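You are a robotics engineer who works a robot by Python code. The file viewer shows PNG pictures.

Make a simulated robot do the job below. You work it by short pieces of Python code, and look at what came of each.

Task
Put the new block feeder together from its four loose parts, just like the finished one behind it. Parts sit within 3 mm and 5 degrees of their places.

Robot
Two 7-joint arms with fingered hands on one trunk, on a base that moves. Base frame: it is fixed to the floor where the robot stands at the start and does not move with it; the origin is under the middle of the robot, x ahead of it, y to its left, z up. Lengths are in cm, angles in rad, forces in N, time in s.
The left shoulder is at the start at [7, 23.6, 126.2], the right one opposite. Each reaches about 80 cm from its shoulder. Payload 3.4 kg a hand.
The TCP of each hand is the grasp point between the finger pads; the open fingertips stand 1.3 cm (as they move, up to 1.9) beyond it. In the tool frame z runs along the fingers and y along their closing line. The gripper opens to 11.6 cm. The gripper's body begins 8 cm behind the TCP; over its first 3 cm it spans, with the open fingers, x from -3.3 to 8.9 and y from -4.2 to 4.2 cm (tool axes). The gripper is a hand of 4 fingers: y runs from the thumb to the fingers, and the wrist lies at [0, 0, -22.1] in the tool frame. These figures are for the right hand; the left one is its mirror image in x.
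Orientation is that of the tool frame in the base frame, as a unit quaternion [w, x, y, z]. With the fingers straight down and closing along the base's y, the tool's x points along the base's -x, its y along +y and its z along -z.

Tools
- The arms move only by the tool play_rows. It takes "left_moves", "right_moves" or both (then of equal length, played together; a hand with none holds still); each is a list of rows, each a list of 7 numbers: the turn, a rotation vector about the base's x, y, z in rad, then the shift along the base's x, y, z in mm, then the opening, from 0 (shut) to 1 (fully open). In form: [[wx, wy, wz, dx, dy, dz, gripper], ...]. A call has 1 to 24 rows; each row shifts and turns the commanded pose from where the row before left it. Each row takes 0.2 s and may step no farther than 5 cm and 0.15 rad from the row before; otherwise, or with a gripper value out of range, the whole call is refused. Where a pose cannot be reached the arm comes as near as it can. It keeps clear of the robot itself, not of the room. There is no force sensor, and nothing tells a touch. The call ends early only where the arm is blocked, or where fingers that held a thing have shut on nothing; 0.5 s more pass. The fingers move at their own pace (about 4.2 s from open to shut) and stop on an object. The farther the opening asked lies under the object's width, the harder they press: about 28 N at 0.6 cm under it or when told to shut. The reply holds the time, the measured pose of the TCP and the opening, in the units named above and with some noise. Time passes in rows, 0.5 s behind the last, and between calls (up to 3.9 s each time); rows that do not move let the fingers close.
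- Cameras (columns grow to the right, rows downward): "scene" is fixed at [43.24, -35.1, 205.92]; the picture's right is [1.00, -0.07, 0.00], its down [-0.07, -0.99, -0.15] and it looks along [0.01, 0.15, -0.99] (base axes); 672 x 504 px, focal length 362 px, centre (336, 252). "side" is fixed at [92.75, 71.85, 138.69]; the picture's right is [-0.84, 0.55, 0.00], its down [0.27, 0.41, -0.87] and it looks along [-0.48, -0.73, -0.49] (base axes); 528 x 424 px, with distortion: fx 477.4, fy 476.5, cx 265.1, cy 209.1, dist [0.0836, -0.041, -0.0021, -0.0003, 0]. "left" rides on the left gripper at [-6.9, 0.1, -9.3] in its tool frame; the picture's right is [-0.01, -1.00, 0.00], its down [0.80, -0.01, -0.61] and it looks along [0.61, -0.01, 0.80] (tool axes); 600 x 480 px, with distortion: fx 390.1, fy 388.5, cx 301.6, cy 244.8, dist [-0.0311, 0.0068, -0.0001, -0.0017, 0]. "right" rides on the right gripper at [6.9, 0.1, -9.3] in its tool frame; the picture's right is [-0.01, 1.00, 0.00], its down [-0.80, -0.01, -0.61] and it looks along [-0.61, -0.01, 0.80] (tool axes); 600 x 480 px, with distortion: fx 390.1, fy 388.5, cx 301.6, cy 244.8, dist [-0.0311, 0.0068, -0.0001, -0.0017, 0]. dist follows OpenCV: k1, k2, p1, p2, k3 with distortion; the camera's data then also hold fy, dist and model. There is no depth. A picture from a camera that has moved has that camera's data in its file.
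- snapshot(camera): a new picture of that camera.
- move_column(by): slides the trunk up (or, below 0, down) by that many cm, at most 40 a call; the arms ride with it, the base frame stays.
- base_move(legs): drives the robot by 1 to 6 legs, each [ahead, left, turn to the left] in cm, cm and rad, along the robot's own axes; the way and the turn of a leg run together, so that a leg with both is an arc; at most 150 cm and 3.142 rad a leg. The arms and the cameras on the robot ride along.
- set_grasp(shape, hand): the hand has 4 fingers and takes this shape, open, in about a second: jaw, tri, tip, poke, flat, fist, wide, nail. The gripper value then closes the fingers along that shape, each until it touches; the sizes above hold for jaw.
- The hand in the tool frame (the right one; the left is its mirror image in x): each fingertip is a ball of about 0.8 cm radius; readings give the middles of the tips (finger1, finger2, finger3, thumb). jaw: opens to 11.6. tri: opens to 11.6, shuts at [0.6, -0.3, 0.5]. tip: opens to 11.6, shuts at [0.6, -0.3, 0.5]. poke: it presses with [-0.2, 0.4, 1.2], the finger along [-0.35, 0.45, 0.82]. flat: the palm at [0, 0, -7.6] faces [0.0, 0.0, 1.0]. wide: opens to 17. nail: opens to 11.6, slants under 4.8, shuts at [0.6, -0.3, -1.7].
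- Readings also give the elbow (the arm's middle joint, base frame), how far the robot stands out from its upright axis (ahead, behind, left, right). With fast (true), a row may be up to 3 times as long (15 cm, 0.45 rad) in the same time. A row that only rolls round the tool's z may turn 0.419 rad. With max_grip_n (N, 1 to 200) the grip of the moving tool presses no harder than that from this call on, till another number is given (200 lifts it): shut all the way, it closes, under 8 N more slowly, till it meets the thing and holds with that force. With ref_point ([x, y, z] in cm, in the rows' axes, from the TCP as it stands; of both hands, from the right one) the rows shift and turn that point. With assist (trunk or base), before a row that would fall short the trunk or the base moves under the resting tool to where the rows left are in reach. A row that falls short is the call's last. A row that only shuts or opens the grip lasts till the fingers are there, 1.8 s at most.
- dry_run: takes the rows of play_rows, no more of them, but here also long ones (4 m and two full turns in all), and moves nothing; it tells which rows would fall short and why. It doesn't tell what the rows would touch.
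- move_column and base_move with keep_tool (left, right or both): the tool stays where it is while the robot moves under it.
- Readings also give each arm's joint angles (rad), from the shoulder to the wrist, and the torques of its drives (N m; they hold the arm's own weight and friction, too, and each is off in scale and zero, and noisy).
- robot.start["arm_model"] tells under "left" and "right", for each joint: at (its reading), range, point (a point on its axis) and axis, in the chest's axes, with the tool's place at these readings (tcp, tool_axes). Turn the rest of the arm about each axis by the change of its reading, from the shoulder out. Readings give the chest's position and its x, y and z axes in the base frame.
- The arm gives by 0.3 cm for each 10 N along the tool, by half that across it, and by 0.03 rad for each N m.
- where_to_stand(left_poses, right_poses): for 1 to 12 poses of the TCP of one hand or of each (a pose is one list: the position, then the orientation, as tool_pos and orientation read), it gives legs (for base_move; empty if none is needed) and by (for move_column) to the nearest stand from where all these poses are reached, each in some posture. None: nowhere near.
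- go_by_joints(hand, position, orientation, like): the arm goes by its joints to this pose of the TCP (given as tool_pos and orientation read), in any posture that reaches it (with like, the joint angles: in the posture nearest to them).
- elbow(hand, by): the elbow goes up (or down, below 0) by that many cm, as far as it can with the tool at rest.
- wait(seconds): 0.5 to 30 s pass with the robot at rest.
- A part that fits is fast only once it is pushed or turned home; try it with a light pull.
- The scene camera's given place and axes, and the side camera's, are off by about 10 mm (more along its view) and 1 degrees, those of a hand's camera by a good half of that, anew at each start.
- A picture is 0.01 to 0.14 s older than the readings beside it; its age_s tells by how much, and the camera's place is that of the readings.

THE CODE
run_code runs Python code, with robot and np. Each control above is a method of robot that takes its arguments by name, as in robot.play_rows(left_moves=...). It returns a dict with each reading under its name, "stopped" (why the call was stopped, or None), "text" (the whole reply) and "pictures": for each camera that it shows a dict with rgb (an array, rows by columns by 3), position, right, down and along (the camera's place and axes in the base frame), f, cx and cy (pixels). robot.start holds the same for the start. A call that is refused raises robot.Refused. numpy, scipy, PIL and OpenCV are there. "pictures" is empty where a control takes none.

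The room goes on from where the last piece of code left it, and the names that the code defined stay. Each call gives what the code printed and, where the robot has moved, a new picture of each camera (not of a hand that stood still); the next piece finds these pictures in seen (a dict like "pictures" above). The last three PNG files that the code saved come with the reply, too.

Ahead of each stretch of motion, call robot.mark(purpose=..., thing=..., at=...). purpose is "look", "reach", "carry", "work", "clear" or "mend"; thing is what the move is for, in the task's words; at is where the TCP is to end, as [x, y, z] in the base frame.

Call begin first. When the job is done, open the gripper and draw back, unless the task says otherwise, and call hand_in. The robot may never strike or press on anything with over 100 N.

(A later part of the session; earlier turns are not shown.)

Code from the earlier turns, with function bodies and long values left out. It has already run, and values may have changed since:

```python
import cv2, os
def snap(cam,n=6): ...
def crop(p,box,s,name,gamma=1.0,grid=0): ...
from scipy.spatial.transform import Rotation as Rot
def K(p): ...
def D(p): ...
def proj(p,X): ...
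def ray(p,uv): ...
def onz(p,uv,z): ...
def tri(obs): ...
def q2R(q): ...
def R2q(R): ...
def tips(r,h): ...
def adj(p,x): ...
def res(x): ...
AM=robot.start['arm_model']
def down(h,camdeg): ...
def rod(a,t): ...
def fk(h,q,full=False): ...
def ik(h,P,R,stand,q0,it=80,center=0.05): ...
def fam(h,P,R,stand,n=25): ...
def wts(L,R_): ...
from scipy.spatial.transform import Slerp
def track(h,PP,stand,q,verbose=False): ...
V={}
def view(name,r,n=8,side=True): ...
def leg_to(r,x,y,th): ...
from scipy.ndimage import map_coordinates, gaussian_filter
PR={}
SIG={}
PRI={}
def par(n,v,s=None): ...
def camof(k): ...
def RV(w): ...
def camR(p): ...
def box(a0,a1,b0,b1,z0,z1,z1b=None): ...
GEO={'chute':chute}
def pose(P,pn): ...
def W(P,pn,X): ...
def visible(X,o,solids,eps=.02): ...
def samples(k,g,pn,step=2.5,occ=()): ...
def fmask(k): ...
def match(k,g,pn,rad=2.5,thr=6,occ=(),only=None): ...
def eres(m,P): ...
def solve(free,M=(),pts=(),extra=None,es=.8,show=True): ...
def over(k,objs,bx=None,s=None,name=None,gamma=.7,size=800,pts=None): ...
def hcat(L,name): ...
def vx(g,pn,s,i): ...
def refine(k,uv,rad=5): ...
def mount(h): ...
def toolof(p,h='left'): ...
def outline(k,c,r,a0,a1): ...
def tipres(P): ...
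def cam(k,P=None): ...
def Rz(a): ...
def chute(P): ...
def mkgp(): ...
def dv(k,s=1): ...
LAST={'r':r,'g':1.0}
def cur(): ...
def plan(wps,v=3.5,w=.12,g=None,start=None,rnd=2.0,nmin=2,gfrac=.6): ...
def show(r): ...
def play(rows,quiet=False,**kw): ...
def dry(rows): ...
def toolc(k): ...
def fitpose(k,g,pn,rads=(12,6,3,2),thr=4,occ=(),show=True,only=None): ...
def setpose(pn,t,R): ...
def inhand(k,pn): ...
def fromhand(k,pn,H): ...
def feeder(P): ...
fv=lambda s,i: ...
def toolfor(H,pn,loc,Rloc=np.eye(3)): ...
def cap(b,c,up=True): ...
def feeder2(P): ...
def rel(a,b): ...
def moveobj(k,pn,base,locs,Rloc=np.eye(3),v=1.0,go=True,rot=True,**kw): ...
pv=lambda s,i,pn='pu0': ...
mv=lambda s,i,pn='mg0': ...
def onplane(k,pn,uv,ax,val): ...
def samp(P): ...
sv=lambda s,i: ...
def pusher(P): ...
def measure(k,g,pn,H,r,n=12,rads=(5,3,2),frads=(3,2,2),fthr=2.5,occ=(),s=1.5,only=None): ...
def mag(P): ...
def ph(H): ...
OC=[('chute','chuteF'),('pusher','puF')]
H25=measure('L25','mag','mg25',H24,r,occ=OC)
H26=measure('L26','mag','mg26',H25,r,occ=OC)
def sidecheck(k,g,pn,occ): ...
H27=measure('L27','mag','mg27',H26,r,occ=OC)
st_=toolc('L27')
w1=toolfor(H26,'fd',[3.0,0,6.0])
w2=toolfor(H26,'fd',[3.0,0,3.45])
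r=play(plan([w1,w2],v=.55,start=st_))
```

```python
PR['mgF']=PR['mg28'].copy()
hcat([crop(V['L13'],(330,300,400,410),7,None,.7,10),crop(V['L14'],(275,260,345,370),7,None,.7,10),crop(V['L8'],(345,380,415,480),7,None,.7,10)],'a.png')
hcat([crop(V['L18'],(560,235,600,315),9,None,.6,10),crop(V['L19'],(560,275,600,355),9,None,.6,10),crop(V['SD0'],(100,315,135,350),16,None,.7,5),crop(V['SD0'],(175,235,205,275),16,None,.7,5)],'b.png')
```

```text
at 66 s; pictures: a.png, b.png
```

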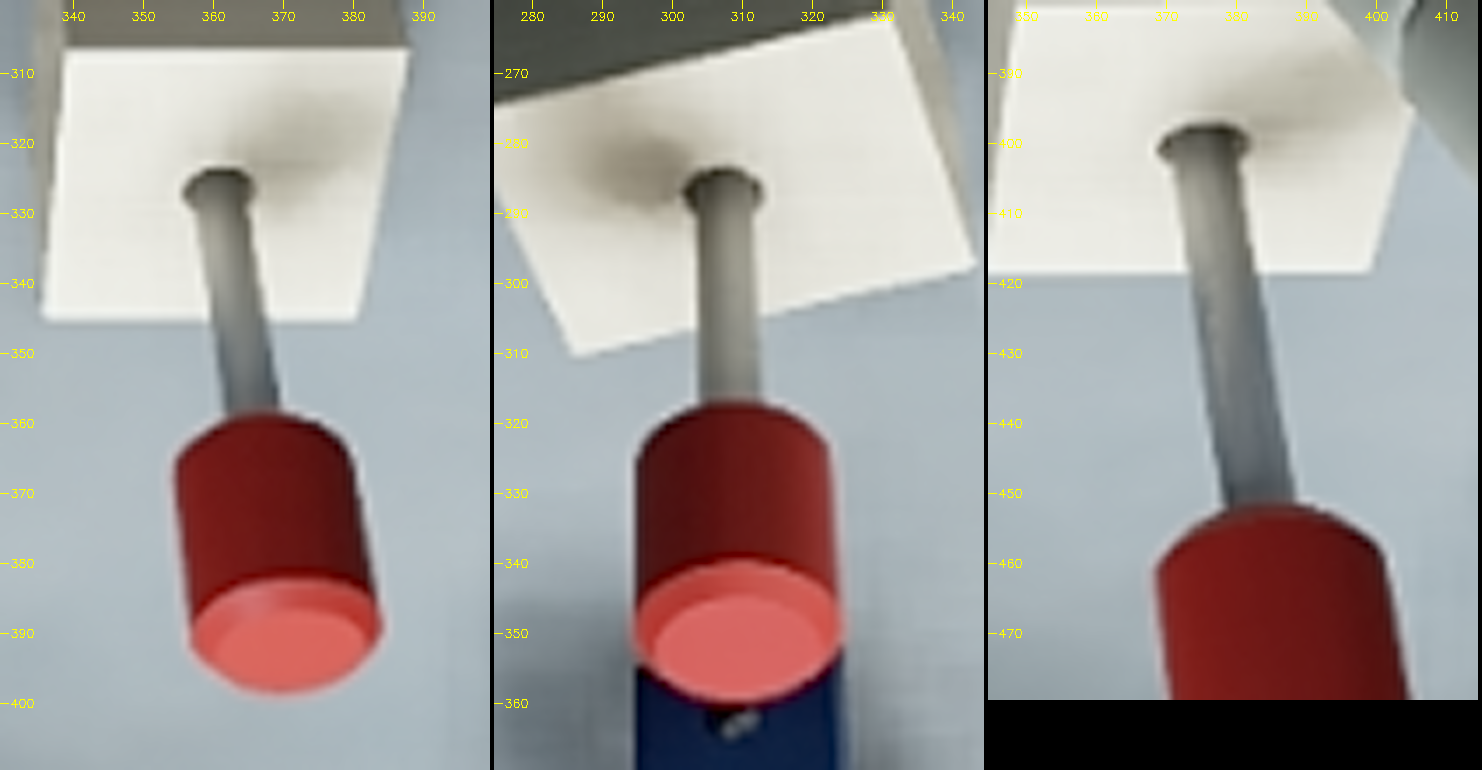

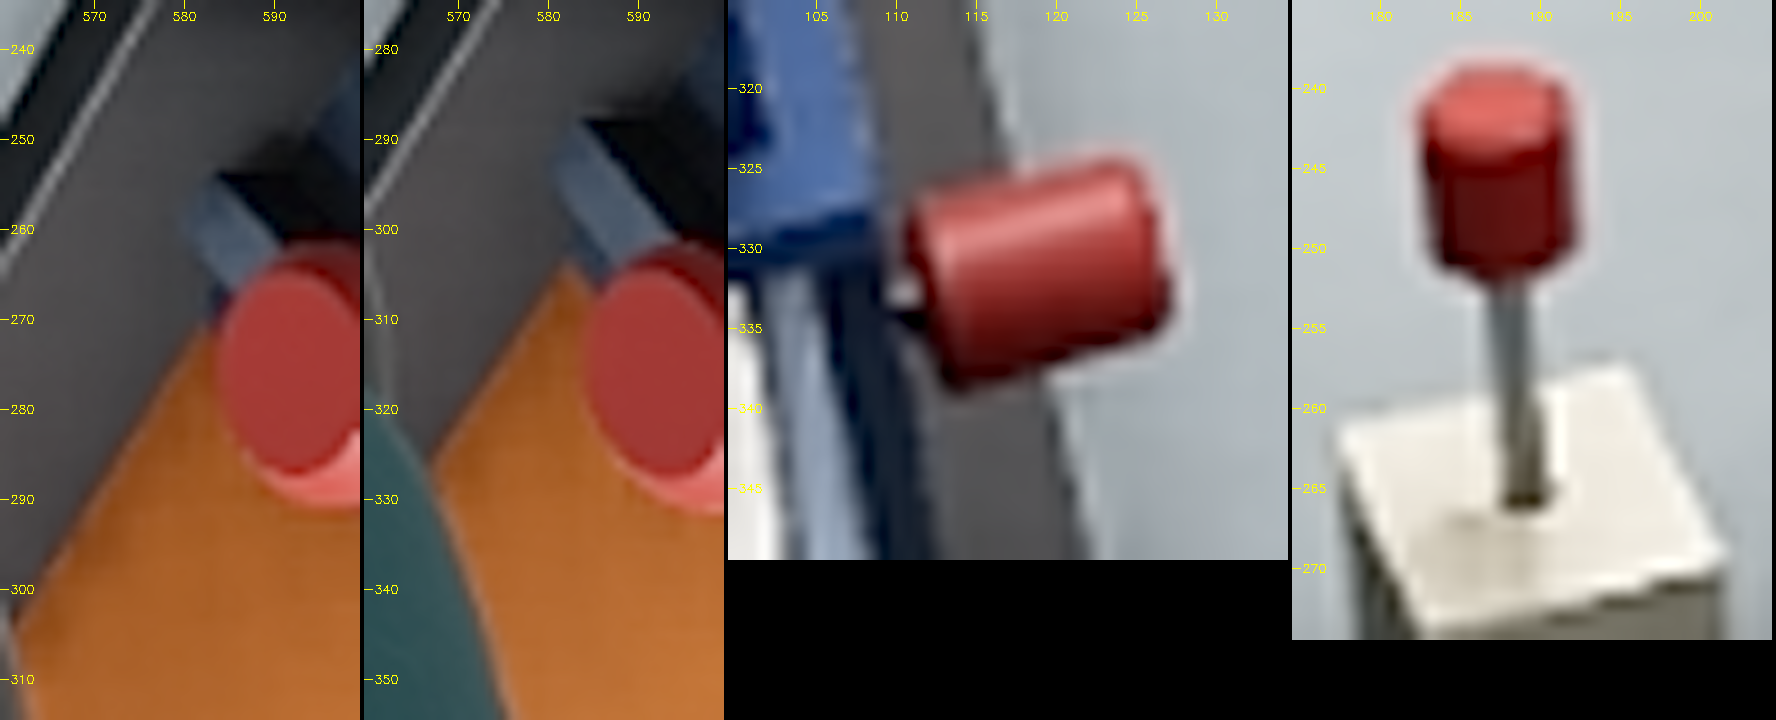

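```python
for n,v in dict(R=.8,hl=2.2,r=.3,len=8.2,c=.15).items(): par('n_'+n,v,.3 if n!='c' else .05)
def prof(P):
    R,hl,r,L,c=[P['n_'+n] for n in 'R hl r len c'.split()]
    return np.array([[R-c,0],[R,-c],[R,-hl+c],[R-c,-hl],[r,-hl],[r,-L]])
def pinX(m,P):
    pf=prof(P); q=pf[m['I']]*(1-m['T'])+pf[m['J']]*m['T']
    return W(P,m['pn'],np.c_[q[:,0]*np.cos(m['th']),q[:,0]*np.sin(m['th']),q[:,1]])
def pinsamp(k,pn,lmax=99,occ=(),tip=False):
    c=cam(k); t,R=pose(PR,pn); o=R.T@(c['position']-t); ph_=np.arctan2(o[1],o[0]); d=np.hypot(o[0],o[1]); pf=prof(PR); S=[]
    for i,j in[(1,2),(4,5)]:
        if d>pf[i,0]:
            for sg in(-1,1):
                n=int((pf[i,1]-pf[j,1])*10)
                S+=[(i,j,tt,ph_+sg*np.arccos(pf[i,0]/d),0) for tt in(np.arange(n)+.5)/n]
    for i in[0,1,2]+([5] if tip else []): S+=[(i,i,0,a,1) for a in np.arange(0,6.28,.16 if i<5 else .4)]
    S=np.array(S); m=dict(k=k,g='pin',pn=pn,I=S[:,0].astype(int),J=S[:,1].astype(int),T=S[:,2:3],th=S[:,3])
    X=pinX(m,PR); m2=dict(m); m2['T']=m['T']+.001*(1-S[:,4:5]); m2['th']=m['th']+.001*S[:,4]
    a=np.arange(24)*np.pi/12; ring=lambda i:np.c_[pf[i,0]*np.cos(a),pf[i,0]*np.sin(a),np.full(24,pf[i,1])]
    sol=[W(PR,pn,np.vstack([ring(i) for i in range(4)])),W(PR,pn,np.vstack([ring(4),ring(5)]))]
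    for g2,p2 in occ: sol+=list(W(PR,p2,GEO[g2](PR)))
    uv=proj(c,X); dd=proj(c,pinX(m2,PR))-uv; dd/=np.linalg.norm(dd,axis=1)[:,None]; h,w=V[k]['rgb'].shape[:2]
    ok=visible(X,c['position'],sol,.005)&((X-t)@R[:,2]>-lmax)&(uv[:,0]>3)&(uv[:,0]<w-4)&(uv[:,1]>3)&(uv[:,1]<h-4)
    m['uv']=uv; m['n']=np.c_[-dd[:,1],dd[:,0]]
    return {a:(b[ok] if isinstance(b,np.ndarray) else b) for a,b in m.items()}
def pinmatch(k,pn,rad=2,thr=5,**kw):
    m=pinsamp(k,pn,**kw); uv,n=m['uv'],m['n']; im=V[k]['f32']; s=np.arange(-rad-1,rad+1.01,.25); tg=np.stack([n[:,1],-n[:,0]],1); pr=0
    for o in(-.7,0,.7):
        q=uv[:,None]+s[None,:,None]*n[:,None]+o*tg[:,None]
        pr=pr+np.stack([map_coordinates(im[...,ch],[q[...,1],q[...,0]],order=1,mode='nearest') for ch in range(3)],2)/3
    gr=gaussian_filter(np.linalg.norm(pr[:,6:]-pr[:,:-6],axis=2)/1.5,(0,1.2)); ss=s[3:-3]; pk=np.zeros_like(gr,bool); pk[:,1:-1]=(gr[:,1:-1]>=gr[:,2:])&(gr[:,1:-1]>gr[:,:-2])
    b=np.clip(np.argmax(gr*pk*np.exp(-.5*(ss/rad)**2),1),1,len(ss)-2); ar=np.arange(len(b)); g0,g1,g2=gr[ar,b-1],gr[ar,b],gr[ar,b+1]
    m['uv']=uv+(ss[b]+.25*np.clip(.5*(g0-g2)/(g0-2*g1+g2-1e-9),-1,1))[:,None]*n
    ok=pk[ar,b]&(g1>thr)&~fmask(k)[uv[:,1].astype(int),uv[:,0].astype(int)]
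    return {a:(b[ok] if isinstance(b,np.ndarray) else b) for a,b in m.items()}
_eres=eres
def eres(m,P):
    if m['g']!='pin': return _eres(m,P)
    return ((proj(cam(m['k'],P),pinX(m,P))-m['uv'])*m['n']).sum(1) if len(m['I']) else np.zeros(0)
def pinover(k,pn,bx=None,s=None,gamma=.7,size=600,pts=None,**kw):
    A=pinsamp(k,pn,**kw)['uv']; h,w=V[k]['rgb'].shape[:2]
    if bx is None: bx=(int(max(0,A[:,0].min()-10)),int(max(0,A[:,1].min()-10)),int(min(w,A[:,0].max()+10)),int(min(h,A[:,1].max()+10)))
    s=s or max(1,size//max(bx[3]-bx[1],bx[2]-bx[0])); a=crop(V[k],bx,s,None,gamma,10)
    for uv,col in[(A,(0,255,0))]+([(proj(cam(k),pts),(255,0,255))] if pts is not None else []):
        for u,v in uv: cv2.circle(a,(int((u-bx[0]+.5)*s),int((v-bx[1]+.5)*s)),1,col,-1)
    return a
par('pin0',np.r_[PR['X_pintop'],0,0,0],[1,1,1,.05,.05,.001])
ks=['L7','L8','L12','L13','L14','L18','L19','SD0']
for rad in(4,2.5,2):
    M_pin=[pinmatch(k,'pin0',rad=rad,lmax=5.2) for k in ks]; solve(['pin0','n_R','n_hl','n_r','n_c'],M_pin,show=rad==2)
def pinR(z):
    z=np.array(z,float); z/=np.linalg.norm(z); ax=np.cross([0,0,1],z); s=np.linalg.norm(ax); return RV(ax/(s+1e-12)*np.arctan2(s,z[2]))
setpose('pinS',W(PR,'sm',[3,5.3,4.8]),pinR(pose(PR,'sm')[1][:,1])); par('pinS',PR['pinS'],[1,1,1,.003,.003,.001])
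for rad in(4,2.5,2):
    M=[pinmatch(k,'pinS',rad=rad,lmax=2.2) for k in['SD0','L18','L19']]; solve(['pinS'],M,show=rad==2)
print(rel('sm','pinS'))
hcat([pinover('L13','pin0',lmax=5.2),pinover('L14','pin0',lmax=5.2),pinover('SD0','pinS',lmax=2.6,size=450),pinover('L18','pinS',lmax=2.2,size=450),over('L18',[('samp','sm')],bx=(550,170,600,350),s=4)],'a.png')
```

```text
n_R=0.888±0.003; n_hl=2.223±0.012; n_r=0.286±0.003; n_c=0.194±0.005
pin0 [64.2    1.801 90.597 -0.018  0.001  0.   ] ± [0.004 0.006 0.006 0.003 0.001 0.001]
[('L7', 'pin', 135, 0.3), ('L8', 'pin', 90, 0.12), ('L12', 'pin', 173, 0.19), ('L13', 'pin', 173, 0.19), ('L14', 'pin', 172, 0.6), ('L18', 'pin', 177, 0.22), ('L19', 'pin', 119, 0.16), ('SD0', 'pin', 180, 0.22)]

pinS [80.082 14.085 86.828 -0.291 -1.544  0.   ] ± [0.014 0.022 0.02  0.003 0.003 0.001]
[('SD0', 'pin', 104, 0.43), ('L18', 'pin', 41, 0.15), ('L19', 'pin', 40, 0.17)]
(array([3.087, 5.123, 4.883]), array([-1.293, -1.071, -1.07 ]))
at 66 s; pictures: a.png
```

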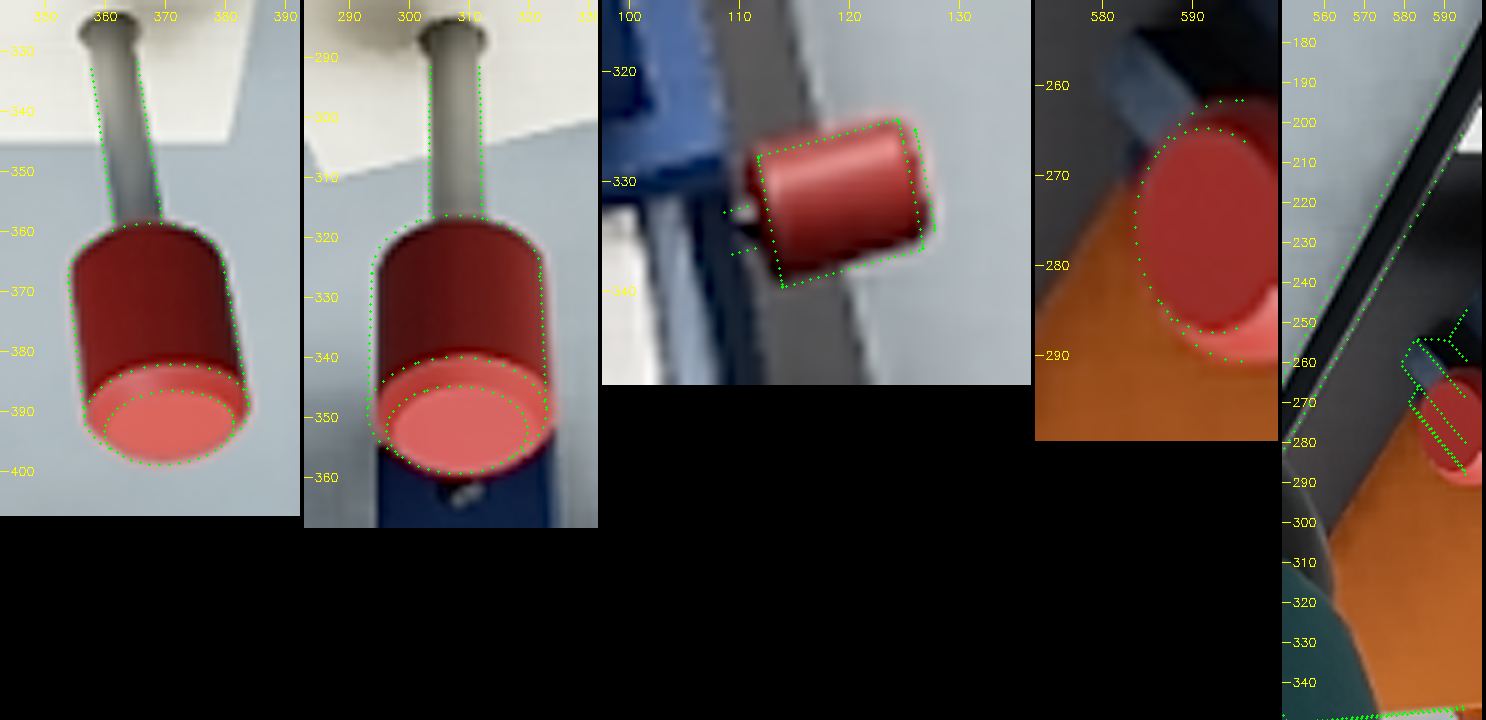

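```python
tF,RF=pose(PR,'fd'); fw=-RF[:,1]; ua=RF[:,0]; up=np.array([0,0,1.])
phi=np.radians(6)
def Rlevel(phi):
    z=fw*np.cos(phi)-up*np.sin(phi); y=ua; return np.stack([np.cross(y,z),y,z],1)
RI=Rlevel(phi); RPk=RV(ua*np.pi/2)@RI; print(RI,RPk)
GP=np.array([1.92,0,.42])
def tcp_for(gp_,R): return np.array(gp_)-R@GP
pick=tcp_for(W(PR,'pin0',[0,0,-.95]),RPk); pre=tcp_for(W(PR,'fd',[3,12,4.8]),RI); home=tcp_for(W(PR,'fd',[3,4,4.8]),RI); print(pick,pre,home)
r=LAST['r']; ch=np.array(r['chest position']); th=r['robot x, y, heading'][2]; print(ch,th)
def track2(PP,stand,q,center):
    out=[]; em=0
    q,e,el=ik('left',PP[0][0],PP[0][1],stand,q,center=0)
    for (P0,R0),(P1,R1) in zip(PP[:-1],PP[1:]):
        sl=Slerp([0,1],Rot.from_matrix([R0,R1]))
        for t in np.linspace(0,1,21)[1:]:
            q,e,el=ik('left',np.array(P0)*(1-t)+np.array(P1)*t,sl(t).as_matrix(),stand,q,it=14,center=center); em=max(em,e)
    return q,round(em,2),el
for back,left in[(0,0),(15,0),(22,0),(22,8),(30,0),(30,8),(22,-8)]:
    sh=Rz(th)@[back,-left,0]
    wp=[(pick+[0,0,6],RPk),(pre+sh+[0,0,2],RI),(home+sh,RI)]
    print('---',back,left); dry(plan(wp,w=.14))
    print(track2(wp,(ch[0],ch[1],th,ch[2]),np.array(r['left_joint angles']),.05))
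```

```text
[[-0.103  0.184  0.978]
 [ 0.019  0.983 -0.183]
 [-0.995  0.    -0.105]] [[-0.978  0.184 -0.103]
 [ 0.183  0.983  0.019]
 [ 0.105  0.    -0.995]]
[66.119  1.424 89.864] [51.336 26.564 88.698] [59.199 25.092 88.698]
[ 20.29   2.75 116.08] -0.172
--- 0 0
23 left hand would fall short: row 13, 14, 15, 16, 17, 18, 19, 20 (row 13: joint 4 at its end (1 is at the shoulder); short by 2.2 cm and 0.122 rad; another posture of the arm reaches the last pose; with assist the robot looks for a place from which the rows are in reach)
left fingertips at the last pose, as now bent (base frame): [[60.4, 27.6, 90.4], [60.0, 27.6, 86.6], [59.1, 22.6, 86.6], [59.5, 22.6, 90.4]]
(array([ 1.838, -0.371, -2.536,  2.483, -2.606,  1.977,  2.221]), np.float64(102.57), array([ 53.227,   9.388, 120.455]))
--- 15 0
23 left hand would fall short: row 15, 16, 17, 18, 19 (row 15: joint 4 at its end (1 is at the shoulder); short by 2.0 cm and 0.14 rad; another posture of the arm reaches the last pose; with assist the robot looks for a place from which the rows are in reach)
left fingertips at the last pose, as now bent (base frame): [[75.2, 25.0, 90.4], [74.8, 25.0, 86.6], [73.9, 20.1, 86.6], [74.3, 20.0, 90.4]]
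(array([ 0.543,  1.425, -1.475,  2.483, -2.832,  1.383,  0.329]), np.float64(61.81), array([ 39.171,  50.505, 110.424]))
--- 22 0
23 left hand would fall short: row 16, 17, 18, 19, 20 (row 16: joint 5 at its end (1 is at the shoulder); short by 1.2 cm and 0.087 rad; another posture of the arm reaches the last pose; with assist the robot looks for a place from which the rows are in reach)
left fingertips at the last pose, as now bent (base frame): [[82.1, 23.8, 90.4], [81.7, 23.8, 86.6], [80.8, 18.9, 86.6], [81.2, 18.8, 90.4]]
(array([ 1.859,  0.668, -2.536,  2.108, -2.832,  1.371,  1.089]), np.float64(44.39), array([ 55.472,  36.593, 120.218]))
--- 22 8
23 left hand would fall short: row 16, 17, 18, 19, 20 (row 16: joint 5 at its end (1 is at the shoulder); short by 0.5 cm and 0.052 rad; another posture of the arm reaches the last pose; with assist the robot looks for a place from which the rows are in reach)
left fingertips at the last pose, as now bent (base frame): [[80.7, 15.9, 90.4], [80.3, 15.9, 86.6], [79.4, 11.0, 86.6], [79.8, 10.9, 90.4]]
(array([ 1.892,  0.232, -2.536,  2.04 , -2.832,  1.487,  1.277]), np.float64(30.61), array([ 57.688,  25.02 , 122.443]))
--- 30 0
23 left hand would fall short: row 16, 17, 18, 19, 20 (row 16: joint 5 at its end (1 is at the shoulder); short by 0.6 cm and 0.035 rad; another posture of the arm reaches the last pose; with assist the robot looks for a place from which the rows are in reach)
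left fingertips at the last pose, as now bent (base frame): [[90.0, 22.4, 90.4], [89.6, 22.4, 86.6], [88.7, 17.5, 86.6], [89.1, 17.4, 90.4]]
(array([ 1.799,  0.517, -2.536,  1.766, -2.832,  1.174,  1.205]), np.float64(35.06), array([ 57.099,  32.678, 119.382]))
--- 30 8
23 left hand would fall short: row 17, 18, 19, 20 (row 17: joint 3, 5 at its end (1 is at the shoulder); short by 1.4 cm and 0.122 rad; another posture of the arm reaches the last pose; with assist the robot looks for a place from which the rows are in reach)
left fingertips at the last pose, as now bent (base frame): [[88.6, 14.5, 90.4], [88.2, 14.5, 86.6], [87.3, 9.6, 86.6], [87.7, 9.5, 90.4]]
(array([ 1.795,  0.267, -2.536,  1.711, -2.832,  1.243,  1.214]), np.float64(15.94), array([ 58.163,  25.908, 119.787]))
--- 22 -8
23 left hand would fall short: row 16, 17, 18, 19, 20 (row 16: joint 5 at its end (1 is at the shoulder); short by 1.4 cm and 0.07 rad; another posture of the arm reaches the last pose; with assist the robot looks for a place from which the rows are in reach)
left fingertips at the last pose, as now bent (base frame): [[83.5, 31.7, 90.4], [83.1, 31.6, 86.6], [82.1, 26.7, 86.6], [82.5, 26.6, 90.4]]
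(array([ 0.4  ,  1.402, -1.119,  2.244, -2.832,  0.935,  0.442]), np.float64(47.19), array([ 39.365,  50.35 , 110.028]))
at 66 s; pictures: scene, side
```

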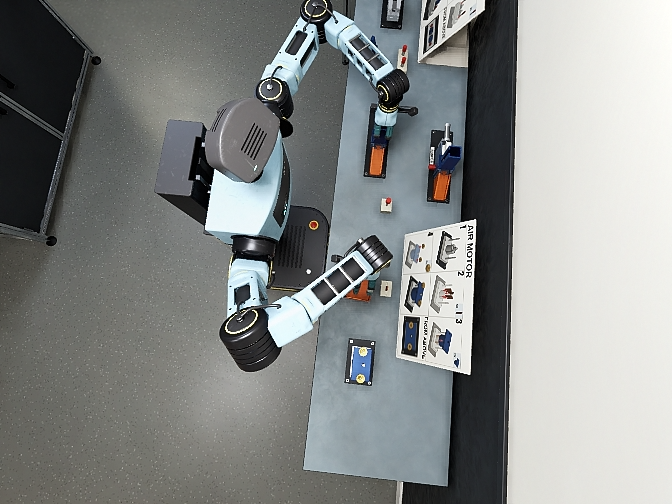

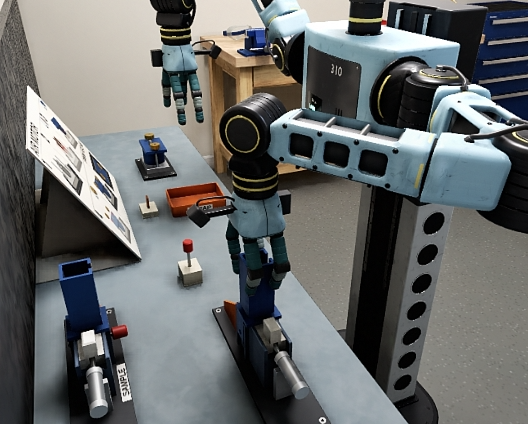

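```python
q_now=np.array(r['left_joint angles']); stand=(ch[0],ch[1],th,ch[2])
lift=pick+[0,0,7]
qL,e,el=ik('left',lift,RPk,stand,np.array([1.6,.55,-1.6,1.8,-1.55,1.55,-.3]),center=0); print(qL)
rg=np.array(AM['left']['range'])
for back,left in[(20,0),(24,4)]:
    sh=Rz(th)@[back,-left,0]; st2=(ch[0]-sh[0],ch[1]-sh[1],th,ch[2]); print('----',back,left,st2)
    for j2 in[.5,.8,1.1]:
        q,e,el=ik('left',pre+[-2,0,5],RI,st2,np.array([0,j2,-j2,2,-1.7,-.7,-1.5]),center=0)
        q1,e1,el1=ik('left',pre,RI,st2,q,center=0); q2,e2,el2=ik('left',home,RI,st2,q1,center=0)
        print(q,round(e,2),el,'->',q2,round(e2,2))
        for t in np.linspace(0,1,7):
            p,R_=fk('left',qL*(1-t)+q*t); p=Rz(th)@p+[st2[0],st2[1],st2[3]]; R_=Rz(th)@R_
            print('    ',RF.T@(p-tF),RF.T@(p+R_@[1.2,0,8]-tF),RF.T@R_[:,2])
```

```text
[ 1.628  0.449 -1.561  1.592 -1.421  1.65  -0.435]
---- 20 0 (np.float64(0.5851113746374708), np.float64(6.17306357844234), -0.172, np.float64(116.08))
[-0.716  1.147 -0.091  2.412 -0.963 -0.8   -2.899] 0.0 [ 10.185  53.684 105.536] -> [-0.095  0.936 -0.493  1.987 -0.909 -0.619 -2.972] 0.0
     [-19.252  13.058  14.919] [-19.252  15.087   7.088] [ 0.     0.105 -0.995]
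     [-28.405  17.072  11.951] [-32.598  19.88    5.629] [-0.572  0.209 -0.793]
     [-31.343  16.603  14.167] [-38.436  18.126  10.587] [-0.914  0.05  -0.402]
     [-26.966  12.825  15.738] [-34.758  11.201  14.292] [-0.941 -0.324 -0.098]
     [-17.467   9.959  14.754] [-23.73    4.909  13.908] [-0.711 -0.703  0.004]
     [-6.549 10.534 12.808] [-9.85   3.273 11.454] [-0.356 -0.934 -0.033]
     [ 2.632 14.183 11.753] [2.632 6.352 9.724] [ 0.    -0.995 -0.105]
[-0.372  1.45  -0.51   2.412 -0.944 -1.035 -2.689] 0.0 [ 16.478  54.786 110.823] -> [-0.047  0.983 -0.562  1.987 -0.912 -0.658 -2.921] 0.0
     [-19.252  13.058  14.919] [-19.252  15.087   7.088] [ 0.     0.105 -0.995]
     [-26.367  15.474  11.197] [-30.479  17.899   4.666] [-0.551  0.158 -0.82 ]
     [-28.267  14.484  12.002] [-35.125  15.388   7.808] [-0.875 -0.03  -0.484]
     [-23.885  11.357  12.915] [-31.327   9.237  10.556] [-0.896 -0.388 -0.216]
     [-15.163   9.394  12.485] [-21.094   4.159  10.796] [-0.675 -0.731 -0.101]
     [-5.398 10.444 11.717] [-8.512  3.202  9.902] [-0.337 -0.937 -0.09 ]
     [ 2.632 14.183 11.753] [2.632 6.352 9.724] [ 0.    -0.995 -0.105]
[-0.022  1.493 -0.873  2.413 -0.935 -1.076 -2.655] 0.0 [ 17.597  54.706 111.731] -> [ 0.159  1.107 -0.831  1.987 -0.905 -0.775 -2.783] 0.0
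     [-19.252  13.058  14.919] [-19.252  15.087   7.088] [ 0.     0.105 -0.995]
     [-25.524  15.01   10.935] [-29.347  17.285   4.179] [-0.514  0.139 -0.846]
     [-27.78   14.436  11.275] [-34.311  15.358   6.592] [-0.839 -0.027 -0.543]
     [-24.591  11.853  12.376] [-31.947  10.021   9.553] [-0.896 -0.352 -0.27 ]
     [-16.852   9.812  12.422] [-22.992   4.905  10.509] [-0.71  -0.693 -0.126]
     [-6.919 10.442 11.781] [-10.306   3.336   9.919] [-0.374 -0.922 -0.095]
     [ 2.632 14.183 11.753] [2.632 6.352 9.724] [ 0.    -0.995 -0.105]
---- 24 4 (np.float64(-2.671253634746563), np.float64(10.798654019203314), -0.172, np.float64(116.08))
[ 0.002  1.185 -0.747  2.327 -0.809 -0.973 -2.972] 0.01 [ 14.303  56.812 104.006] -> [ 0.284  0.902 -0.854  1.869 -0.82  -0.744 -2.972] 0.0
     [-15.305  17.109  14.919] [-15.304  19.139   7.088] [ 0.     0.105 -0.995]
     [-23.574  19.88   12.126] [-27.393  22.369   5.443] [-0.526  0.169 -0.834]
     [-27.665  19.642  14.187] [-34.343  21.072   9.85 ] [-0.872  0.044 -0.487]
     [-25.869  16.308  16.81 ] [-33.596  15.071  14.758] [-0.95  -0.268 -0.16 ]
     [-18.728  12.519  17.124] [-25.357   7.969  16.229] [-0.771 -0.637  0.009]
     [-8.359 11.294 14.892] [-12.108   4.21   13.791] [-0.418 -0.908  0.002]
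     [ 2.632 14.183 11.753] [2.632 6.352 9.724] [ 0.    -0.995 -0.105]
[ 0.002  1.185 -0.747  2.327 -0.809 -0.973 -2.972] 0.01 [ 14.309  56.813 104.012] -> [ 0.284  0.902 -0.854  1.869 -0.82  -0.744 -2.972] 0.0
     [-15.305  17.109  14.919] [-15.304  19.139   7.088] [ 0.     0.105 -0.995]
     [-23.572  19.878  12.125] [-27.391  22.367   5.442] [-0.526  0.169 -0.834]
     [-27.663  19.64   14.185] [-34.34   21.07    9.848] [-0.872  0.044 -0.487]
     [-25.868  16.307  16.807] [-33.594  15.07   14.755] [-0.95  -0.268 -0.16 ]
     [-18.728  12.519  17.122] [-25.356   7.968  16.226] [-0.771 -0.637  0.009]
     [-8.36  11.294 14.891] [-12.109   4.21   13.789] [-0.418 -0.908  0.002]
     [ 2.632 14.183 11.753] [2.632 6.352 9.724] [ 0.    -0.995 -0.105]
[ 0.128  1.228 -0.885  2.327 -0.803 -1.014 -2.925] 0.0 [ 15.474  57.015 105.133] -> [ 0.316  0.919 -0.896  1.869 -0.817 -0.761 -2.949] 0.0
     [-15.305  17.109  14.919] [-15.304  19.139   7.088] [ 0.     0.105 -0.995]
     [-23.132  19.555  11.987] [-26.876  21.957   5.23 ] [-0.515  0.158 -0.843]
     [-27.128  19.284  13.73 ] [-33.699  20.617   9.204] [-0.859  0.032 -0.512]
     [-25.539  16.138  16.215] [-33.19   14.87   13.915] [-0.943 -0.273 -0.191]
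     [-18.695  12.507  16.657] [-25.314   7.989  15.554] [-0.773 -0.635 -0.017]
     [-8.477 11.302 14.665] [-12.256   4.252  13.458] [-0.423 -0.906 -0.011]
     [ 2.632 14.183 11.753] [2.632 6.352 9.724] [ 0.    -0.995 -0.105]
at 66 s; pictures: none, as the robot has not moved
```

```python
res_=[]
Rb=Rz(th)
for back in[14,18,22,26]:
  for left in[-10,-5,0,5]:
    for dth in[0,.2,.4]:
      sh=Rb@[-back,left,0]; st2=(ch[0]+sh[0],ch[1]+sh[1],th+dth,ch[2])
      for j2 in[.3,.8,1.2]:
        for s6 in[-1,1]:
          q,e,el=ik('left',pre+[-2,0,5],RI,st2,np.array([.1,j2,-j2-.2,2,-1.6,s6*.7,-1.6]),center=0,it=25)
          if e>.05: continue
          q1,e1,_=ik('left',pre,RI,st2,q,center=0,it=10); q2,e2,_=ik('left',home,RI,st2,q1,center=0,it=10)
          Q=np.array([q,q1,q2]); mg=min((Q-rg[:,0]).min(),(rg[:,1]-Q).min(),np.abs(Q[:,5]).min()*.8,np.abs(Q[:,1]-1.57).min()*1.2)
          if e2>.05: continue
          Pp=np.array([fk('left',qL*(1-t)+q*t)[0] for t in np.linspace(0,1,9)])
          res_.append((round(mg,2),back,left,dth,round(np.linalg.norm(np.diff(Pp,axis=0),axis=1).sum(),1),round(Pp[:,2].min()+ch[2],1),q,q2))
res_.sort(key=lambda a:-a[0])
for a in res_[:22]: print(*a)
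```

```text
0.29 26 -10 0.2 41.1 93.7 [ 0.506  1.272 -1.06   1.991 -0.868 -0.556 -2.636] [ 0.626  0.863 -1.04   1.47  -1.052 -0.357 -2.576]
0.28 14 -10 0.4 31.6 92.7 [ 0.429  1.339 -1.107  2.196 -1.035 -0.555 -2.581] [ 0.545  0.927 -1.102  1.752 -1.056 -0.393 -2.653]
0.27 18 -10 0.4 34.4 93.7 [ 0.524  1.204 -1.116  2.085 -0.901 -0.495 -2.717] [ 0.62   0.801 -1.101  1.601 -1.022 -0.333 -2.697]
0.27 26 -10 0 52.2 91.4 [-0.832  1.308  0.212  2.121 -1.005 -0.583 -2.521] [ 0.065  0.996 -0.449  1.656 -1.063 -0.341 -2.648]
0.25 26 0 0 45.0 93.7 [ 0.366  1.364 -1.087  2.253 -0.79  -0.954 -2.741] [ 0.497  1.026 -1.07   1.779 -0.826 -0.722 -2.756]
0.24 22 -10 0.2 40.1 93.5 [ 0.163  1.366 -0.789  2.114 -0.955 -0.593 -2.578] [ 0.383  0.92  -0.815  1.639 -1.019 -0.344 -2.706]
0.24 22 -5 0.2 39.5 93.7 [ 0.432  1.295 -1.097  2.189 -0.838 -0.734 -2.748] [ 0.558  0.922 -1.093  1.711 -0.896 -0.54  -2.761]
0.22 26 -10 0.2 42.9 93.7 [ 0.325  1.232 -0.85   1.991 -0.845 -0.508 -2.718] [ 0.508  0.806 -0.853  1.47  -1.022 -0.28  -2.72 ]
0.2 14 -10 0.4 33.2 93.1 [ 0.205  1.302 -0.863  2.196 -1.019 -0.503 -2.644] [ 0.398  0.868 -0.906  1.752 -1.009 -0.308 -2.801]
0.2 22 -10 0.2 38.5 93.1 [ 0.417  1.402 -1.066  2.114 -0.963 -0.637 -2.524] [ 0.548  0.991 -1.05   1.639 -1.042 -0.437 -2.56 ]
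0.19 18 -5 0.2 36.9 92.8 [ 0.345  1.415 -1.115  2.3   -0.944 -0.812 -2.649] [ 0.473  1.033 -1.092  1.857 -0.936 -0.61  -2.72 ]
0.18 18 -10 0.2 42.9 92.9 [-0.582  1.305 -0.083  2.221 -1.055 -0.536 -2.594] [ 0.095  0.922 -0.544  1.785 -1.005 -0.302 -2.827]
0.18 22 -10 0.4 37.4 93.7 [ 0.629  1.078 -1.148  1.959 -0.795 -0.452 -2.819] [ 0.684  0.666 -1.083  1.425 -1.041 -0.265 -2.701]
0.18 22 -5 0 51.5 93.0 [-0.904  1.236  0.175  2.309 -0.983 -0.705 -2.694] [-0.082  1.001 -0.43   1.875 -0.953 -0.501 -2.822]
0.17 18 -10 0.4 36.3 93.7 [ 0.372  1.17  -0.943  2.085 -0.867 -0.448 -2.802] [ 0.519  0.758 -0.956  1.601 -0.97  -0.269 -2.836]
0.17 26 -5 0.2 42.3 93.7 [ 0.528  1.178 -1.103  2.064 -0.75  -0.669 -2.833] [ 0.642  0.806 -1.096  1.544 -0.884 -0.468 -2.776]
0.15 18 -5 0.2 38.5 93.2 [ 0.068  1.383 -0.822  2.3   -0.943 -0.769 -2.693] [ 0.277  0.959 -0.841  1.857 -0.924 -0.516 -2.853]
0.15 22 0 0 44.3 93.4 [-0.04   1.431 -0.783  2.363 -0.887 -1.009 -2.707] [ 0.17   1.037 -0.777  1.922 -0.88  -0.708 -2.842]
0.14 14 -5 0.4 33.7 93.1 [ 0.425  1.237 -1.151  2.275 -0.903 -0.66  -2.819] [ 0.541  0.857 -1.149  1.824 -0.914 -0.503 -2.857]
0.13 14 -10 0.2 37.8 89.8 [-0.097  1.679 -0.797  2.311 -1.169 -0.875 -2.285] [ 0.079  1.137 -0.696  1.913 -1.136 -0.482 -2.557]
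0.13 18 0 0.2 39.6 93.3 [ 0.354  1.264 -1.147  2.347 -0.866 -0.906 -2.863] [ 0.484  0.931 -1.131  1.899 -0.859 -0.709 -2.877]
0.13 22 0 0 42.7 92.9 [ 0.285  1.46  -1.121  2.363 -0.88  -1.045 -2.673] [ 0.413  1.123 -1.078  1.922 -0.864 -0.808 -2.72 ]
at 66 s; pictures: none, as the robot has not moved
```

```python
def Raz(az,pitch):  # hand pointing at azimuth az (deg, from the pin axis), pitch below level, camera on top
    return Rz(np.radians(az))@Rlevel(np.radians(pitch))
def track3(PP,stand,q,center=0):
    em=0; mg=9; m6=9
    q,e,el=ik('left',PP[0][0],PP[0][1],stand,q,center=0); out=[]
    for (P0,R0),(P1,R1) in zip(PP[:-1],PP[1:]):
        sl=Slerp([0,1],Rot.from_matrix([R0,R1]))
        for t in np.linspace(0,1,13)[1:]:
            q,e,el=ik('left',np.array(P0)*(1-t)+np.array(P1)*t,sl(t).as_matrix(),stand,q,it=10,center=center); em=max(em,e); mg=min(mg,(q-rg[:,0]).min(),(rg[:,1]-q).min()); m6=min(m6,abs(q[5]))
        out.append(q)
    return round(em,2),round(mg,2),round(m6,2),out[-2],out[-1]
for back,left in[(22,0),(22,8),(26,8),(22,14)]:
  for az0,az1 in[(-20,-45),(-40,-60),(-40,-75)]:
    sh=Rz(th)@[back,-left,0]; R0=Raz(az0,96); pk=tcp_for(W(PR,'pin0',[0,0,-.95]),R0)+[0,0,6]; e_=pre+sh
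    wp=[(pk,R0),(pk*.65+e_*.35,Raz(az1,45)),(pk*.35+e_*.65,Raz(az1*.7,15)),(e_,RI),(home+sh,RI)]
    print('---',back,left,az0,az1,*track3(wp,stand,qL))
    rows=plan(wp,w=.14); k=2; out=[]
    for i in range(0,len(rows),k):
        R_=Rot.identity(); d=np.zeros(3)
        for x in rows[i:i+k]: R_=Rot.from_rotvec(x[:3])*R_; d+=x[3:6]
        out.append([float(a) for a in np.r_[R_.as_rotvec(),d,x[6]]])
    print(len(out),robot.dry_run(left_moves=out)['text'].split('\n')[0][:150])
```

```text
--- 22 0 -20 -45 7.05 0.03 0.12 [-0.512  0.157  0.117  2.158 -2.832  0.193 -1.685] [-0.203  0.14   0.081  1.922 -2.832  0.266 -1.724]
14 every row is in reach
--- 22 0 -40 -60 0.19 0.03 0.02 [-0.462  0.879 -0.241  2.157 -1.043 -0.583 -2.972] [ 0.015  0.928 -0.563  1.922 -0.877 -0.611 -2.972]
14 every row is in reach
--- 22 0 -40 -75 3.74 0.03 0.02 [-0.462  0.878 -0.24   2.157 -1.043 -0.582 -2.972] [ 0.015  0.928 -0.563  1.922 -0.877 -0.611 -2.972]
16 every row is in reach
--- 22 8 -20 -45 4.93 0.03 0.22 [-0.511 -0.17  -0.015  2.173 -2.832  0.216 -2.037] [-0.201 -0.227  0.053  1.935 -2.832  0.288 -2.091]
14 left hand would fall short: row 13, 14 (row 13: the arm would meet the robot's body; short by 2.7 cm and 0.0 rad; another posture of the arm reaches t
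--- 22 8 -40 -60 0.08 0.03 0.05 [-0.511 -0.17  -0.015  2.173 -2.832  0.216 -2.036] [-0.201 -0.227  0.053  1.935 -2.832  0.288 -2.091]
14 left hand would fall short: row 14 (row 14: the arm would meet the robot's body; short by 3.3 cm and 0.0 rad; another posture of the arm reaches the l
--- 22 8 -40 -75 0.62 0.03 0.03 [ 0.037  0.969 -0.881  2.172 -0.968 -0.977 -2.972] [ 0.388  0.889 -1.046  1.935 -0.811 -0.91  -2.972]
16 every row is in reach
--- 26 8 -20 -45 3.0 0.03 0.26 [-0.353 -0.201  0.018  2.062 -2.832  0.263 -2.062] [-0.051 -0.237  0.089  1.792 -2.832  0.292 -2.11 ]
14 left hand would fall short: row 13, 14 (row 13: the arm would meet the robot's body; short by 3.5 cm and 0.0 rad; another posture of the arm reaches t
--- 26 8 -40 -60 0.14 0.03 0.04 [-0.353 -0.201  0.018  2.062 -2.832  0.263 -2.061] [-0.051 -0.237  0.089  1.792 -2.832  0.292 -2.11 ]
14 left hand would fall short: row 13, 14 (row 13: the arm would meet the robot's body; short by 0.6 cm and 0.017 rad; another posture of the arm reaches
--- 26 8 -40 -75 0.38 0.03 0.02 [ 0.228  0.939 -0.973  2.062 -0.879 -0.951 -2.972] [ 0.499  0.82  -1.073  1.792 -0.767 -0.844 -2.972]
16 every row is in reach
--- 22 14 -20 -45 4.93 0.03 0.17 [-0.542 -0.371 -0.126  2.13  -2.832  0.168 -2.27 ] [-0.219 -0.371  0.006  1.895 -2.832  0.238 -2.291]
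14 left hand would fall short: row 12, 13, 14 (row 12: the arm would meet the robot's body; short by 1.9 cm and 0.157 rad; another posture of the arm rea
--- 22 14 -40 -60 1.95 0.03 0.17 [-0.542 -0.371 -0.126  2.13  -2.832  0.168 -2.27 ] [-0.219 -0.371  0.006  1.895 -2.832  0.238 -2.291]
14 left hand would fall short: row 12, 13, 14 (row 12: the arm would meet the robot's body; short by 0.3 cm and 0.052 rad; another posture of the arm rea
--- 22 14 -40 -75 0.54 0.03 0.01 [ 0.467  0.869 -1.36   2.13  -0.883 -1.246 -2.972] [ 0.627  0.765 -1.332  1.894 -0.752 -1.102 -2.97 ]
16 every row is in reach
at 66 s; pictures: scene, side
```

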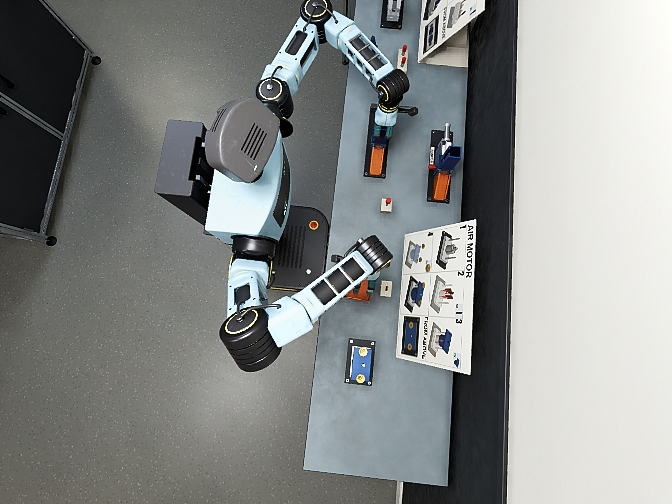

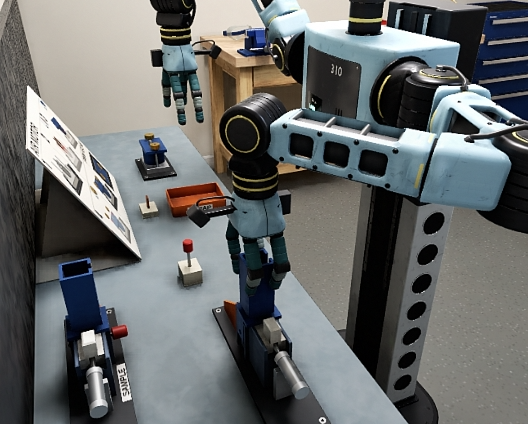

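```python
P_,R_=cur()
robot.mark(purpose='clear',thing='blue magazine of the block feeder',at=(P_+[0,0,6]).tolist())
r=play([[0,0,0,0,0,0,.5]],quiet=True)
GP=np.array([1.9,0,.42]); RPk=Raz(-40,93); G=tcp_for(W(PR,'pin0',[0,0,-.9]),RPk)
rows=plan([(P_+[0,0,6.5],R_,1.8),(P_+[-.5,-7,6.5],Rz(-.2)@R_),(G+[0,0,5],RPk)],w=.14)
n=len(rows)
for i,x in enumerate(rows): x[6]=float(np.interp(i,[4,n-3],[.5,.28]))
print(np.cumsum(np.array(rows)[:7,3:6],0)); dry(rows)
robot.mark(purpose='reach',thing='red-headed pin of the block feeder',at=G.tolist())
r=play(rows); view('L29',r); dv('L29'); V['SD29']=V['L29']['side']
hcat([pinover('L29','pin0',lmax=5.2),over('SD29',[('feeder','fd'),('mag','mgF')]+OC,bx=(215,240,305,380),s=5)],'a.png')
```

```text
[[ -0.045   0.011   5.133]
 [ -0.168   0.042  19.235]
 [ -0.337   0.083  38.552]
 [ -0.705  -2.866  56.22 ]
 [ -2.064 -20.728  65.592]
 [ -3.8   -52.738  65.668]
 [ -2.649 -85.505  57.883]]
13 every row is in reach
left fingertips at the last pose, as now bent (base frame): [[69.6, 1.3, 94.5], [67.2, 4.2, 94.6], [61.5, -0.5, 94.7], [63.9, -3.4, 94.5]]
{'stopped': None, 'time_s': 71.2, 'left_tool_pos': [65.55, 0.28, 94.92], 'left_orientation': [-0.025, 0.427, 0.904, 0.012], 'left_grip_width': 3.12, 'left_fingertips': [[-1.97, 2.42, 0.54], [1.91, 2.39, 0.47], [1.82, -2.38, 0.51], [-1.86, -2.44, 0.53]], 'left_joint angles': [1.602, 0.436, -1.574, 1.662, -1.517, 1.625, -1.049], 'left_joint torques': [9.07, 1.19, 6.48, 0.81, -0.09, 0.02, -0.11], 'left_elbow': [58.38, 28.75, 116.8]}
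at 71 s; pictures: scene, left, side, a.png
```

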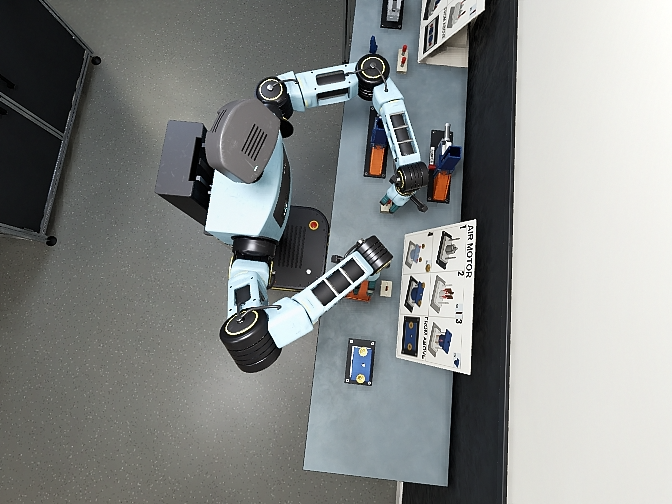

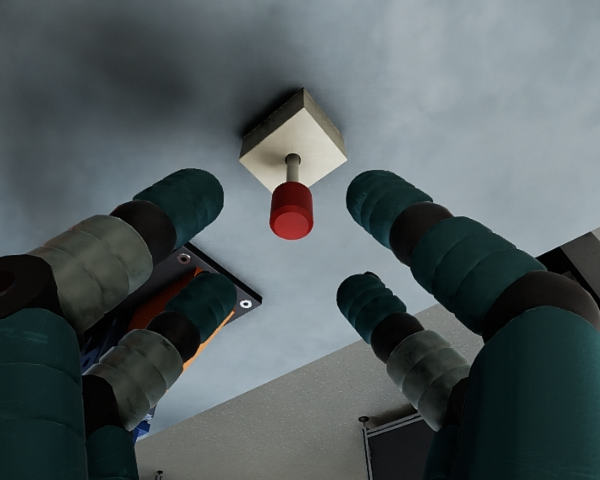

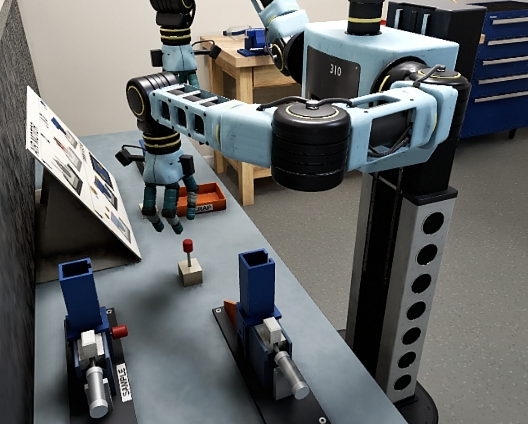

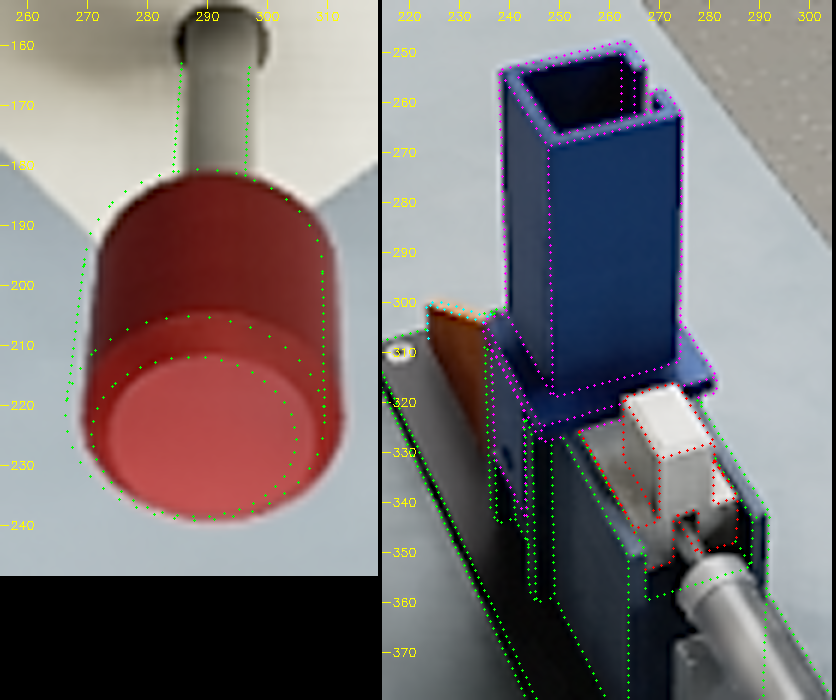

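```python
ks=['L7','L8','L13','L14','L18','SD0','L29']
for rad in(4,2.5,2):
    M_pin=[pinmatch(k,'pin0',rad=rad if k=='L29' else 2,lmax=5.2) for k in ks]; solve(['pin0','n_R','n_hl','n_r','n_c','d_L29'],M_pin,show=rad==2)
print(inhand('L29','pin0')[0])
G=tcp_for(W(PR,'pin0',[0,0,-.9]),RPk)
r=play(plan([(G+[0,0,2.5],RPk),(G,RPk)],v=1.5,start=toolc('L29'))); view('L30',r); dv('L30')
for rad in(6,3,2): solve(['d_L30'],[pinmatch('L30','pin0',rad=rad,lmax=5.2)],show=rad==2)
Pt,Rt=toolc('L30'); print((W(PR,'pin0',[0,0,-.9])-Pt)@Rt)
hcat([pinover('L30','pin0',lmax=5.2)],'a.png')
```

```text
n_R=0.896±0.003; n_hl=2.202±0.012; n_r=0.286±0.004; n_c=0.192±0.005
pin0 [64.185  1.781 90.587 -0.009 -0.004 -0.   ] ± [0.004 0.006 0.007 0.002 0.002 0.001]
d_L29 [-0.094 -0.011  0.022  0.     0.     0.001] ± [0.017 0.017 0.042 0.001 0.001 0.001]
[('L7', 'pin', 135, 0.47), ('L8', 'pin', 89, 0.15), ('L13', 'pin', 174, 0.25), ('L14', 'pin', 173, 0.54), ('L18', 'pin', 177, 0.22), ('SD0', 'pin', 180, 0.21), ('L29', 'pin', 170, 0.21)]
[ 1.787 -0.082  4.566]
{'stopped': None, 'time_s': 72.8, 'left_tool_pos': [65.53, 0.32, 89.95], 'left_orientation': [-0.025, 0.427, 0.904, 0.012], 'left_grip_width': 3.12, 'left_fingertips': [[-1.97, 2.42, 0.54], [1.91, 2.39, 0.47], [1.82, -2.38, 0.51], [-1.86, -2.44, 0.53]], 'left_joint angles': [1.522, 0.436, -1.634, 1.66, -1.599, 1.539, -1.049], 'left_joint torques': [8.99, 1.02, 6.44, 1.49, -0.1, -0.06, -0.05], 'left_elbow': [58.19, 28.89, 114.75]}

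d_L30 [ 0.023 -0.096  0.039  0.001  0.001  0.001] ± [0.012 0.013 0.028 0.001 0.001 0.001]
[('L30', 'pin', 166, 0.22)]
[ 1.863 -0.1    0.366]
at 73 s; pictures: scene, left, side, a.png
```

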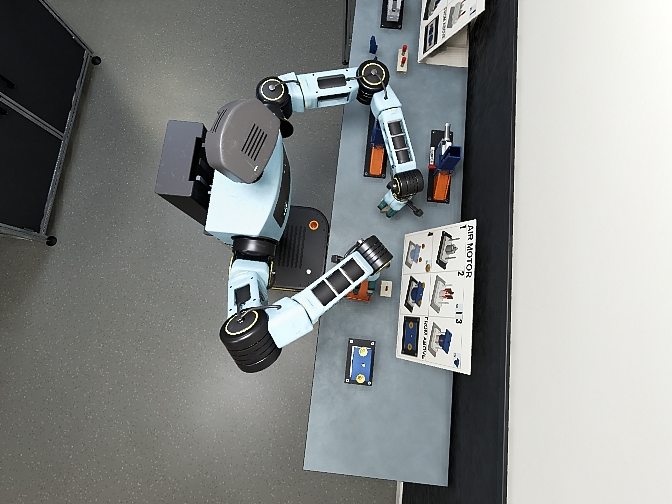

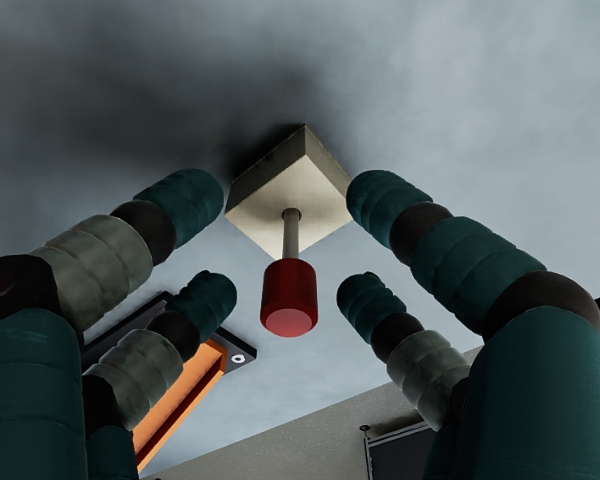

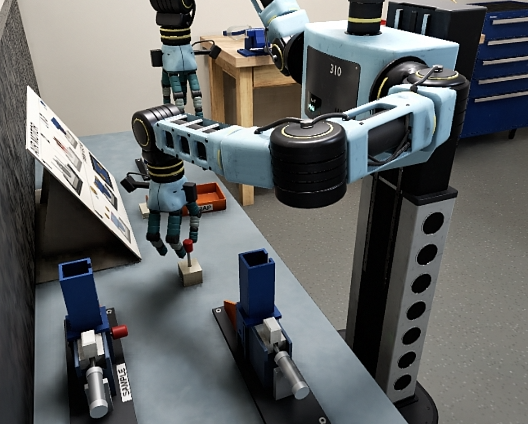

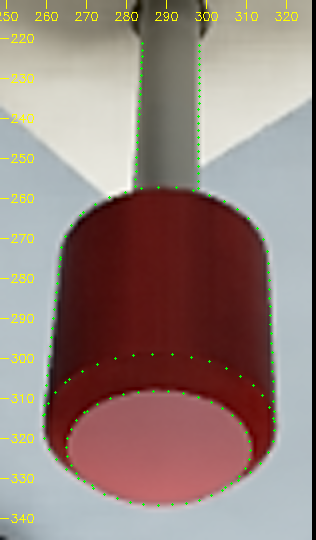

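```python
H30=inhand('L30','pin0')
d=Rt@np.array([-.04,-.1,0])*10
r=play([[0,0,0,float(d[0]),float(d[1]),0,.2],[0,0,0,0,0,0,.105],[0,0,0,0,0,0,.105]],max_grip_n=14); view('L31',r); dv('L31')
def pinfit(k,pn,H,ks=None,rads=(5,3,2),lmax=5.2,tip=False,sig=(.3,.3,.3,.05,.05,.001),free=(),**kw):
    fromhand(k,pn,H); par(pn,PR[pn],sig)
    for rad in rads: solve([pn]+list(free),[pinmatch(kk,pn,rad=rad if kk[0]=='L' else 2,lmax=lmax,tip=tip,**kw) for kk in (ks or [k])],show=rad==rads[-1])
    H=inhand(k,pn); print('head',H[0],'axis',H[1][:,2],'tip',H[0]-H[1][:,2]*PR['n_len']); return H
H31=pinfit('L31','pin31',H30); print(H30[0],H30[1][:,2])
hcat([pinover('L31','pin31',lmax=5.2)],'a.png')
```

```text
{'stopped': None, 'time_s': 74.5, 'left_tool_pos': [65.43, 0.29, 89.86], 'left_orientation': [-0.025, 0.427, 0.904, 0.012], 'left_grip_width': 1.27, 'left_fingertips': [[-1.88, 1.35, 0.46], [1.94, 1.58, 0.42], [1.91, -1.59, 0.6], [-1.98, -1.42, 0.4]], 'left_joint angles': [1.522, 0.433, -1.634, 1.662, -1.599, 1.539, -1.045], 'left_joint torques': [9.04, 0.08, 6.4, 1.41, 0.0, 0.05, -0.08], 'left_elbow': [58.17, 29.1, 114.8]}

pin31 [64.194  1.642 90.579  0.013 -0.009  0.   ] ± [0.018 0.023 0.025 0.005 0.004 0.001]
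[('L31', 'pin', 142, 0.1)]
head [ 1.903 -0.019 -0.527] axis [ 0.052 -0.014 -0.999] tip [1.474 0.094 7.661]
[ 1.922 -0.098 -0.532] [ 0.065  0.002 -0.998]
at 75 s; pictures: scene, left, side, a.png
```

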